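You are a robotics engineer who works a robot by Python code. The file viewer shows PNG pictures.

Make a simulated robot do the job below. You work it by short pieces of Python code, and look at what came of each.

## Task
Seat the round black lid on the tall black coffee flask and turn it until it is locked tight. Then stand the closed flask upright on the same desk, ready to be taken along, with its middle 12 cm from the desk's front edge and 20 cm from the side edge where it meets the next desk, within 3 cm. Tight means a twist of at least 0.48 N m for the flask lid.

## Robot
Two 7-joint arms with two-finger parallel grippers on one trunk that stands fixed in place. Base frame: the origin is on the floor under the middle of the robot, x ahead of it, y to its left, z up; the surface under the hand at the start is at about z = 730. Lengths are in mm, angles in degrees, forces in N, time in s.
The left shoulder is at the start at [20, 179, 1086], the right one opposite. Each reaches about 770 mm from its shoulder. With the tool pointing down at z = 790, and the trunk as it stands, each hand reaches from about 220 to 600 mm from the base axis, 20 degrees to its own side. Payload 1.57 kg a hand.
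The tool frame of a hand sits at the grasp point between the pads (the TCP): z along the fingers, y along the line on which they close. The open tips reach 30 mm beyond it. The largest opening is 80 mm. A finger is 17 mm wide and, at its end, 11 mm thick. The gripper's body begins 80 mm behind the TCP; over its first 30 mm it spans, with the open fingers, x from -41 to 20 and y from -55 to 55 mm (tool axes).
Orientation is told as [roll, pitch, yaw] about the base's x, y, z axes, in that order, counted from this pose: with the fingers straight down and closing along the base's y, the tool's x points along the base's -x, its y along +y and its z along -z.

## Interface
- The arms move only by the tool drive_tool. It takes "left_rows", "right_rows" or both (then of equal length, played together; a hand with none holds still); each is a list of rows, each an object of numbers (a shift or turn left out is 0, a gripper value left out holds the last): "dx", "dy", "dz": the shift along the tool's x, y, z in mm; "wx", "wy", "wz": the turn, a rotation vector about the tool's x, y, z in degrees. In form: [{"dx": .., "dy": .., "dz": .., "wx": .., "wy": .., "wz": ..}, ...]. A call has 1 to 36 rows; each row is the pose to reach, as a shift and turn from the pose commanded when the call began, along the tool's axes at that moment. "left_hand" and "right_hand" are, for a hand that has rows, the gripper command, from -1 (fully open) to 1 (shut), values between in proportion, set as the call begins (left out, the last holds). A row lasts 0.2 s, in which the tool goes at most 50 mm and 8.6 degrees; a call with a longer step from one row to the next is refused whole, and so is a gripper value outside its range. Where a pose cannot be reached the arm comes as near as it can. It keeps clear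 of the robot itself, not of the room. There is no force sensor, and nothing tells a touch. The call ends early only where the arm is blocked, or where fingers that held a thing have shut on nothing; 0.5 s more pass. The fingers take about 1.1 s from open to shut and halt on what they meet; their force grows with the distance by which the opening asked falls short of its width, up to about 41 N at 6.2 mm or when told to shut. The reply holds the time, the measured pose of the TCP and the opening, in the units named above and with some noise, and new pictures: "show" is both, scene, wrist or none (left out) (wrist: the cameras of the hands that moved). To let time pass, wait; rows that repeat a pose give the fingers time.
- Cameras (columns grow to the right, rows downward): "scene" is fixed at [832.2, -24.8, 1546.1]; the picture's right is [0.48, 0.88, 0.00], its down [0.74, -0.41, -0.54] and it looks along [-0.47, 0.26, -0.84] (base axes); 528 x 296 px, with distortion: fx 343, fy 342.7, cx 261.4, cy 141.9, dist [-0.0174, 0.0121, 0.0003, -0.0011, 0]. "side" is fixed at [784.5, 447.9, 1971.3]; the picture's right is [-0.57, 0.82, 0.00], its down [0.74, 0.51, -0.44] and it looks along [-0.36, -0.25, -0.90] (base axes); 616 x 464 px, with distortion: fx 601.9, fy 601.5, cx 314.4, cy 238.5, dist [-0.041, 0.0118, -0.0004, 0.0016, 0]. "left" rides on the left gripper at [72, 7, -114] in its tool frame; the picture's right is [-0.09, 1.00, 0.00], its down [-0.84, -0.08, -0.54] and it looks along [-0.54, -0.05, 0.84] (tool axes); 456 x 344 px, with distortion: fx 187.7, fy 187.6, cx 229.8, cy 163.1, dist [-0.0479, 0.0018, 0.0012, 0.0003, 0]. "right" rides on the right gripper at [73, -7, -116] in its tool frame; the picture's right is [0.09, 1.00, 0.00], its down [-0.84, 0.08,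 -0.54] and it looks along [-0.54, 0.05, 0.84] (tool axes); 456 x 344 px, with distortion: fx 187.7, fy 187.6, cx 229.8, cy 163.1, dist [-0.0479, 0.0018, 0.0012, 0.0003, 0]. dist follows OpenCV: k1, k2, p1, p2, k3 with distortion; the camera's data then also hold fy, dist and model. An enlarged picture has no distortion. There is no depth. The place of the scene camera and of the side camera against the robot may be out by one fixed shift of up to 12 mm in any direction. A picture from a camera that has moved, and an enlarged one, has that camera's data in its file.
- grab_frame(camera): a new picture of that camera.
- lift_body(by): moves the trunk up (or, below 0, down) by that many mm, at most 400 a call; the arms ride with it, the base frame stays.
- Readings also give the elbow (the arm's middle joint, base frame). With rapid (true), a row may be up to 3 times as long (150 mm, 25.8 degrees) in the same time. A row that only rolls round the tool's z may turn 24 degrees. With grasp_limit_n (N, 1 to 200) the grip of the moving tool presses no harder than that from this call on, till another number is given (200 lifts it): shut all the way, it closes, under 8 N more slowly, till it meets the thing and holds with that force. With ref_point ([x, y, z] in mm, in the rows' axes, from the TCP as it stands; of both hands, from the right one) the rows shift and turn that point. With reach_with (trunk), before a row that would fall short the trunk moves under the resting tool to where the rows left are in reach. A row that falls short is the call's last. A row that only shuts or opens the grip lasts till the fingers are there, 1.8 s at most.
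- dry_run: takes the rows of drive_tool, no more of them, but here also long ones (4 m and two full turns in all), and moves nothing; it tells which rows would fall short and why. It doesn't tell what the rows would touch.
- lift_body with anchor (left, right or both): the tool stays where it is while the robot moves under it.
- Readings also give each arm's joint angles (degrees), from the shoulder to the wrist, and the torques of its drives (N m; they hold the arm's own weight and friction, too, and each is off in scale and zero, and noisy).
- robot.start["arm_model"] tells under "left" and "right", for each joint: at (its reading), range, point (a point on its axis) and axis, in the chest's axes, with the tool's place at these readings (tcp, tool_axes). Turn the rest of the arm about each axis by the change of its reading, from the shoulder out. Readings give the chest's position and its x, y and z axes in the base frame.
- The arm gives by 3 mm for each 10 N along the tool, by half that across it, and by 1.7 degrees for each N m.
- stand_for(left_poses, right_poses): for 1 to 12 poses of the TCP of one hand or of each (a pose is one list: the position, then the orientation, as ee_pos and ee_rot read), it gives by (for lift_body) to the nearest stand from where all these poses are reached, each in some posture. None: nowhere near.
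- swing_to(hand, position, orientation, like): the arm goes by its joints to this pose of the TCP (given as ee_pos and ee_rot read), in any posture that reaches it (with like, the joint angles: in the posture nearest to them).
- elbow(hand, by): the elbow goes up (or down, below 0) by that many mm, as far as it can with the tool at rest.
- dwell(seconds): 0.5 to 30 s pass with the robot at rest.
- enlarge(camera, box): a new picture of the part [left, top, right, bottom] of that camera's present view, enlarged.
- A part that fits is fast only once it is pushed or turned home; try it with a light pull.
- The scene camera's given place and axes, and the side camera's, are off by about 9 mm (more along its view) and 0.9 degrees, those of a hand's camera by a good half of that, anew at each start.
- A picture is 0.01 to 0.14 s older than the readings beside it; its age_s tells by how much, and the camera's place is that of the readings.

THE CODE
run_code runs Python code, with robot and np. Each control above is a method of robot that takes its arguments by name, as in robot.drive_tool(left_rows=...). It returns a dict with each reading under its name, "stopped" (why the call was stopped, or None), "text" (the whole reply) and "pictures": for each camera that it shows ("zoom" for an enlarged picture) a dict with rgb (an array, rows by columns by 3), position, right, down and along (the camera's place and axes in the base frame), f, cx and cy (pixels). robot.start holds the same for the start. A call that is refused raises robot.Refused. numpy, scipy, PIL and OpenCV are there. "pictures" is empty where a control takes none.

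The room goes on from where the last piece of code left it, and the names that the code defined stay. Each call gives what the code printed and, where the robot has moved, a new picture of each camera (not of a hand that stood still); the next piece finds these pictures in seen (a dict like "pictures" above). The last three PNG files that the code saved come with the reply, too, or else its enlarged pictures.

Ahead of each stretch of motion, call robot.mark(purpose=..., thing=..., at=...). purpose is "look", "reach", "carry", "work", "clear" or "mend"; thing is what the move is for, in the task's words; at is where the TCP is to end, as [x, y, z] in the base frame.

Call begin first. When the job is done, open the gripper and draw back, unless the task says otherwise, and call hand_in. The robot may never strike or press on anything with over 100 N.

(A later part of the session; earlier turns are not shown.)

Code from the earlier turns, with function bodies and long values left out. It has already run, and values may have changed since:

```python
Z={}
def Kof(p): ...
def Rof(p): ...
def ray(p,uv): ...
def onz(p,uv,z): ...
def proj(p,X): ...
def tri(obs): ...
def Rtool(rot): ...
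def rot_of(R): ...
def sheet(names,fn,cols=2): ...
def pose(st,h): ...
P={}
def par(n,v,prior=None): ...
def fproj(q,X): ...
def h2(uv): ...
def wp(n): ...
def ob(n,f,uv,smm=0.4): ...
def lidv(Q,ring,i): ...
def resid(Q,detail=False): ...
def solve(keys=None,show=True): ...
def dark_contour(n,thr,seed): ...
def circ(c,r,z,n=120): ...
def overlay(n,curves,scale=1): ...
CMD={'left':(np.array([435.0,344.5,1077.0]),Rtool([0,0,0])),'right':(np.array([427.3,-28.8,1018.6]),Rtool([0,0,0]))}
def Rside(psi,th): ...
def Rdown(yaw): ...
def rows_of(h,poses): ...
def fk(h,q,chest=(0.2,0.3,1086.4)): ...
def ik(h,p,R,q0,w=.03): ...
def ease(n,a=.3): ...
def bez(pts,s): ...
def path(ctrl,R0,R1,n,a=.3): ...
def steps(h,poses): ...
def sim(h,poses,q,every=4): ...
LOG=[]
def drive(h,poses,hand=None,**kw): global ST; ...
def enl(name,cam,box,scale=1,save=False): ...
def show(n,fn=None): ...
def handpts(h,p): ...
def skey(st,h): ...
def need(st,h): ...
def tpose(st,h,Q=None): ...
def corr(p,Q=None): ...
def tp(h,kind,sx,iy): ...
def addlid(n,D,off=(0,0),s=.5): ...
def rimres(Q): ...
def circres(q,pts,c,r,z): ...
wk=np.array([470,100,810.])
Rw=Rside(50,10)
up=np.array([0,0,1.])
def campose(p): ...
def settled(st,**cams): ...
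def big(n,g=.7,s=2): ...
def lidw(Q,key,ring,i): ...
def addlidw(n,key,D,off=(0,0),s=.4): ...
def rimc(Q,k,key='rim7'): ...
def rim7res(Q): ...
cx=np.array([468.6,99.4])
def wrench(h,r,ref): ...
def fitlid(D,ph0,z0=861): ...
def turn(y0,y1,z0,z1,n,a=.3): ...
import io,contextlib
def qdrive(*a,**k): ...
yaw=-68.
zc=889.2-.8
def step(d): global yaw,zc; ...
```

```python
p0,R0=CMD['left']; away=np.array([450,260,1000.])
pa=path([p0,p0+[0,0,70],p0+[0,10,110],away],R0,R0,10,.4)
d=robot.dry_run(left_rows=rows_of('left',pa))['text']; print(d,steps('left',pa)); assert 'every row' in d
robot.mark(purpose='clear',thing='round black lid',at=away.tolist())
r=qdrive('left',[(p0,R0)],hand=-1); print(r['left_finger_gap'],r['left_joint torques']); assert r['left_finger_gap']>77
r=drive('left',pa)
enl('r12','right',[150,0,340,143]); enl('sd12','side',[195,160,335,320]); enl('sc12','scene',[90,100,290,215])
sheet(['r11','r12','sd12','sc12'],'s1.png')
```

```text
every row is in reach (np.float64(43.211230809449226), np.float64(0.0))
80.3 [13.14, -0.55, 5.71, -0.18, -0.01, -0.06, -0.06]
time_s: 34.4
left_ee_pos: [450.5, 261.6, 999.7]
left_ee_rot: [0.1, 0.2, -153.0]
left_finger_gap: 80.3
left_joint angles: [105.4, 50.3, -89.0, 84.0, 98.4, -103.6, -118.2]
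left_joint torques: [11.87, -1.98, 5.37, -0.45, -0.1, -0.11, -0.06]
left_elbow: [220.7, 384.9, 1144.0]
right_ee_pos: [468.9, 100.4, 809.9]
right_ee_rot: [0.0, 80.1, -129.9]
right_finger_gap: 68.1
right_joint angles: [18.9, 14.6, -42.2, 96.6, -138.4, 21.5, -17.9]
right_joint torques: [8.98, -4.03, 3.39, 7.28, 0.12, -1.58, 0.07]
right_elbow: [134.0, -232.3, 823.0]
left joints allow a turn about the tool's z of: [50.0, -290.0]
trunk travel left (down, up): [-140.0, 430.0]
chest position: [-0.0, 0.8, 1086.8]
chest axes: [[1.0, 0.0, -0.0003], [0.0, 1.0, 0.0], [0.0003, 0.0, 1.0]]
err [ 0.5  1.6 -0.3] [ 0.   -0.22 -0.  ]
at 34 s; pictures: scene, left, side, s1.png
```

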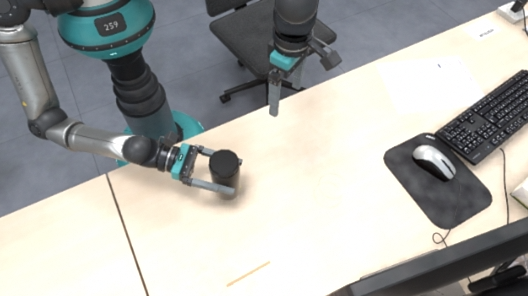

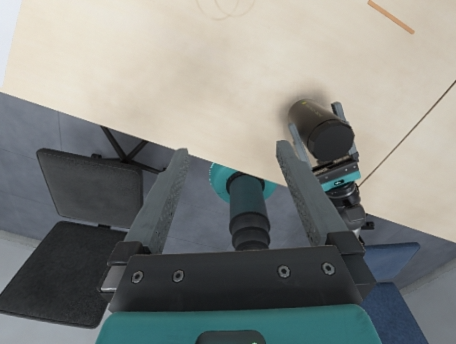

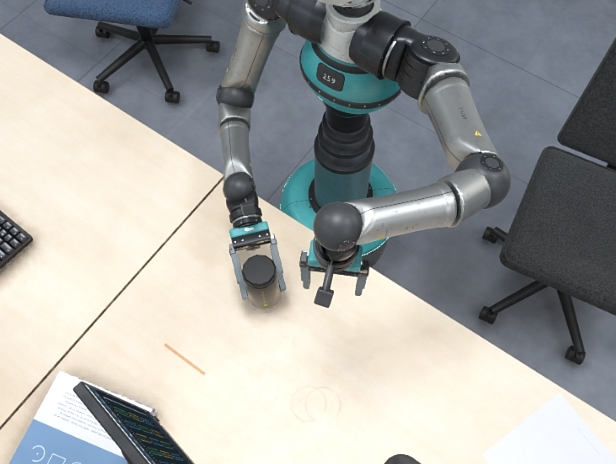

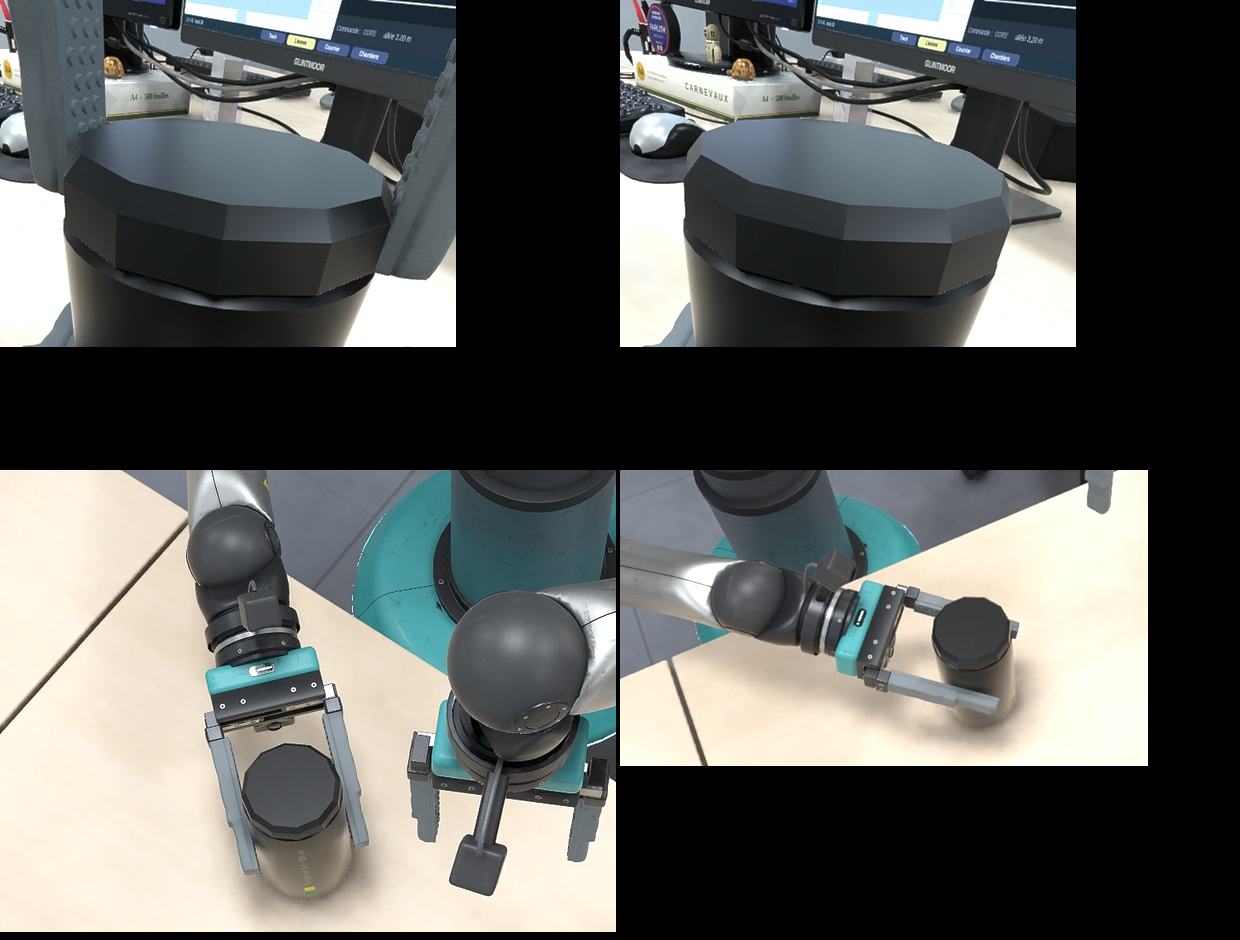

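```python
print(P['corner'])
goal=np.array([401.5,41.5,809.3]); Rf=Rside(55,10); hf=np.r_[np.cos(np.radians(55)),np.sin(np.radians(55)),0]
pc=path([wk,wk+22*up,(wk+goal)/2+25*up,goal+22*up,goal],Rw,Rf,12,.35)
back=goal-115*hf+[0,0,35]
pb=path([goal,goal-60*hf+[0,0,5],back],Rf,Rf,8,.4)
d=robot.dry_run(right_rows=rows_of('right',pc+pb))['text']; print(d,steps('right',pc+pb)); assert 'every row' in d
robot.mark(purpose='carry',thing='closed coffee flask',at=goal.tolist())
r=drive('right',pc)
```

```text
[ 281.05 -158.44]
every row is in reach (np.float64(25.15967074070853), np.float64(0.6410256410256412))
time_s: 37.0
left_ee_pos: [450.6, 261.7, 999.7]
left_ee_rot: [0.0, 0.2, -153.0]
left_finger_gap: 80.3
left_joint angles: [105.4, 50.3, -89.0, 83.9, 98.4, -103.6, -118.2]
left_joint torques: [12.15, -1.7, 5.42, -0.3, 0.0, -0.01, -0.01]
left_elbow: [220.7, 384.9, 1144.0]
right_ee_pos: [401.6, 42.3, 810.2]
right_ee_rot: [-0.1, 80.2, -125.3]
right_finger_gap: 68.1
right_joint angles: [11.7, 32.6, -43.8, 112.3, -127.5, 17.3, -21.1]
right_joint torques: [6.19, -0.32, 3.71, 6.11, 0.15, -1.06, 0.14]
right_elbow: [91.2, -322.5, 841.7]
right joints allow a turn about the tool's z of: [190.0, -190.0]
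trunk travel left (down, up): [-140.0, 430.0]
chest position: [-0.1, 0.8, 1086.9]
chest axes: [[1.0, 0.0, -0.0001], [0.0, 1.0, 0.0], [0.0001, 0.0, 1.0]]
err [0.1 0.8 0.9] [ 0.17 -0.1  -0.2 ]
at 37 s; pictures: scene, right, side
```

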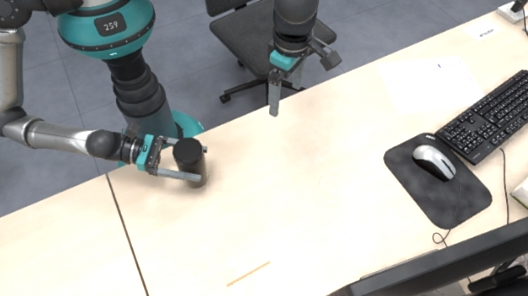

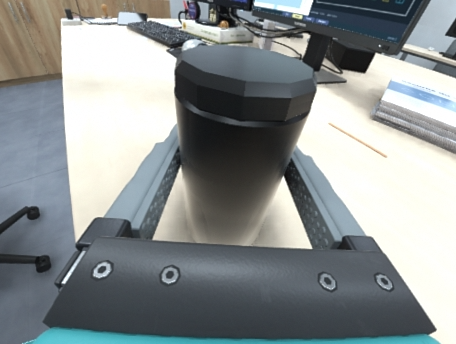

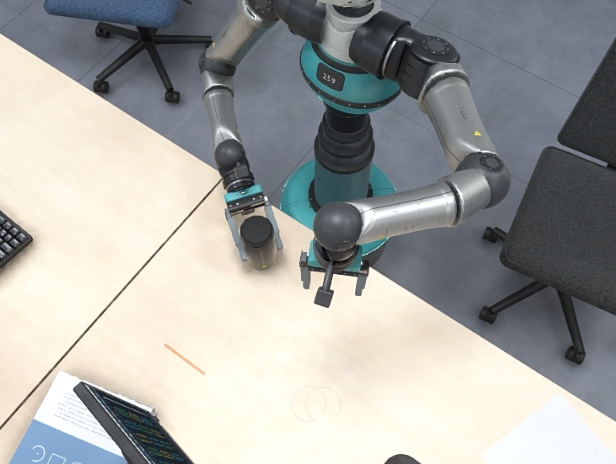

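```python
robot.mark(purpose='clear',thing='closed coffee flask',at=back.tolist())
r=qdrive('right',[(goal,Rf)],hand=-1); print(r['right_finger_gap'],r['right_ee_pos']); assert r['right_finger_gap']>78
r=drive('right',path([goal,goal-60*hf+[0,0,5],back],Rf,Rf,9,.4))
enl('sd13','side',[195,160,335,290]); enl('sc13','scene',[90,100,250,205]); enl('r13','right',[150,50,330,190])
q=corr(Z['sd13']); zd=P['zd'][0]
for n in('sd13','sc13'):
    show(overlay(n,[circ([401,41],34.55,zd),circ([401,41],30.5,871),np.c_[np.full(60,281),np.linspace(-159,200,60),np.full(60,zd)],np.c_[np.linspace(281,600,60),np.full(60,-159),np.full(60,zd)]],2))
big('r13',.8)
```

```text
80.1 [402.0, 42.4, 809.9]
time_s: 39.7
left_ee_pos: [450.5, 261.6, 999.8]
left_ee_rot: [0.0, 0.2, -153.0]
left_finger_gap: 80.3
left_joint angles: [105.4, 50.3, -89.0, 83.9, 98.4, -103.6, -118.2]
left_joint torques: [12.02, -1.58, 5.51, -0.18, 0.01, 0.0, 0.0]
left_elbow: [220.7, 384.9, 1144.0]
right_ee_pos: [335.3, -52.0, 844.7]
right_ee_rot: [-0.2, 80.1, -125.1]
right_finger_gap: 80.1
right_joint angles: [0.9, 60.8, -39.8, 130.1, -116.1, 4.2, -20.9]
right_joint torques: [3.68, 5.03, 3.26, 4.07, 0.01, -0.72, 0.07]
right_elbow: [44.4, -424.2, 928.3]
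right joints allow a turn about the tool's z of: [220.0, -200.0]
trunk travel left (down, up): [-140.0, 430.0]
chest position: [-0.2, 0.8, 1086.9]
chest axes: [[1.0, 0.0, 0.0001], [0.0, 1.0, 0.0], [-0.0001, 0.0, 1.0]]
err [-0.24  0.7   0.4 ] [ 0.1  -0.03  0.1 ]
at 40 s; pictures: scene, right, side, ov_sd13.png, ov_sc13.png, r13.png
```

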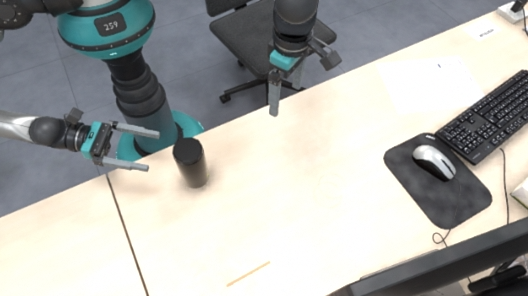

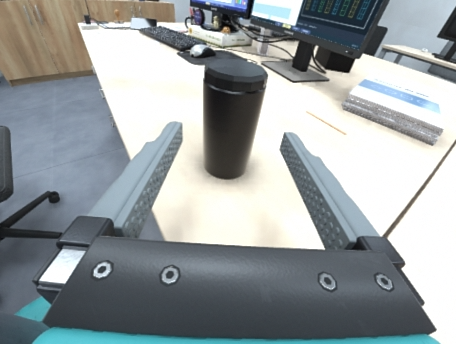

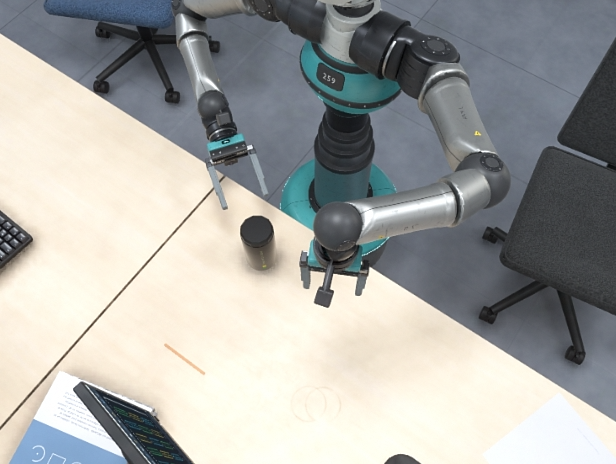

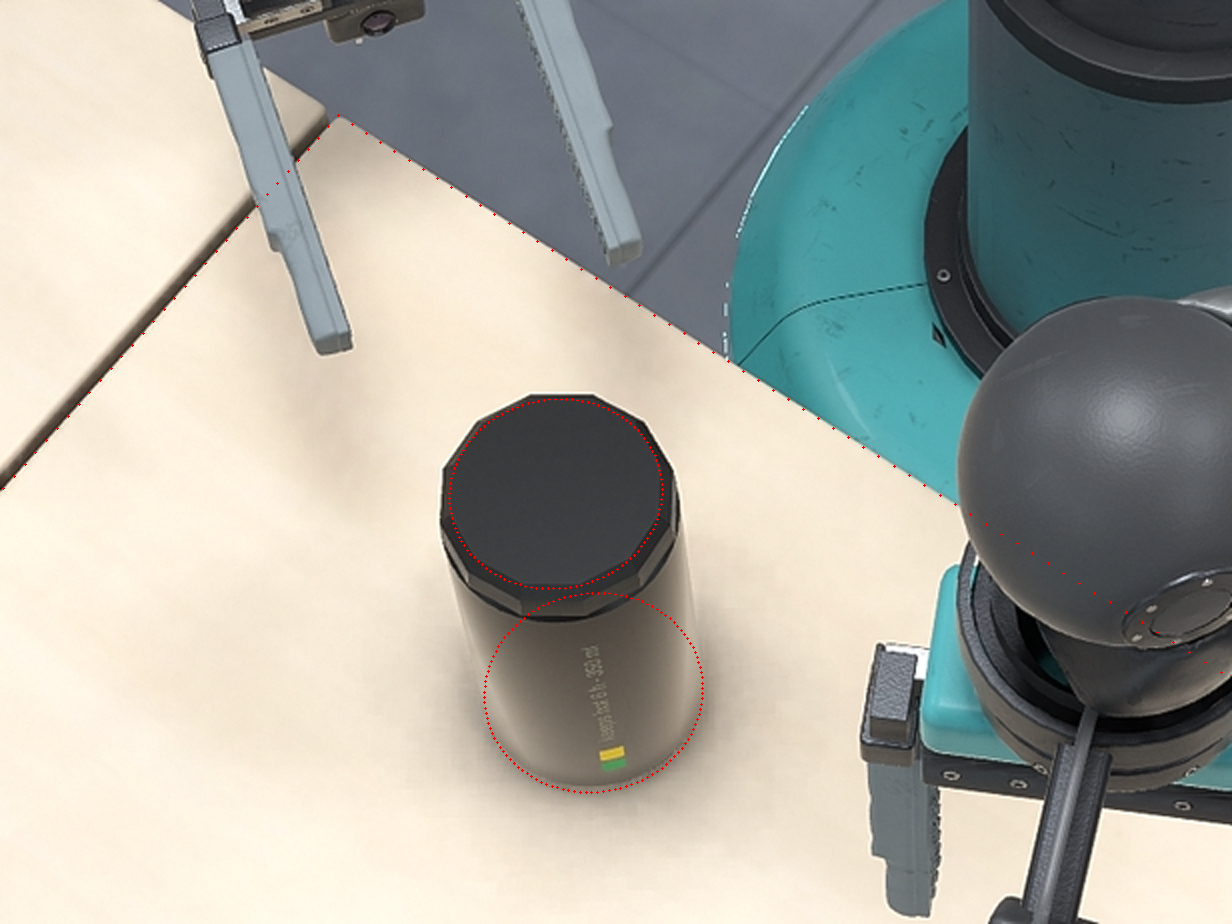

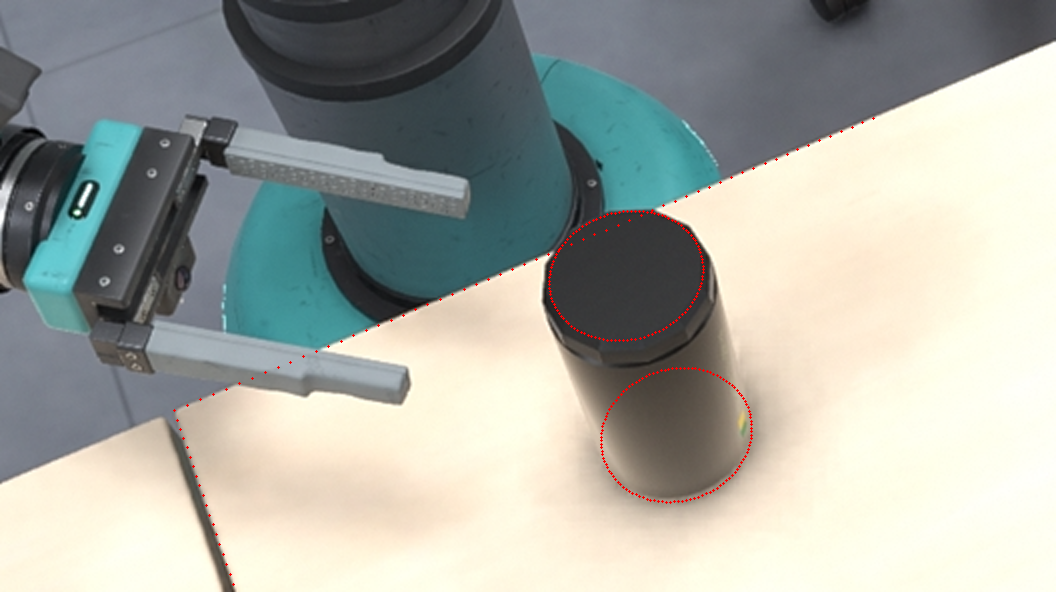

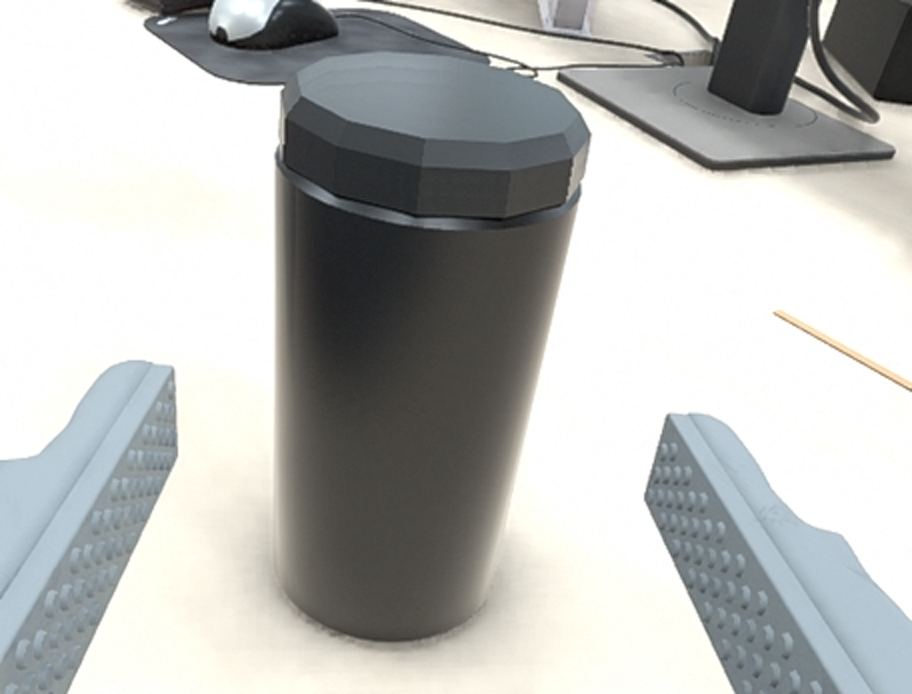

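Request:
hand_in()

```text
Handed in.
```

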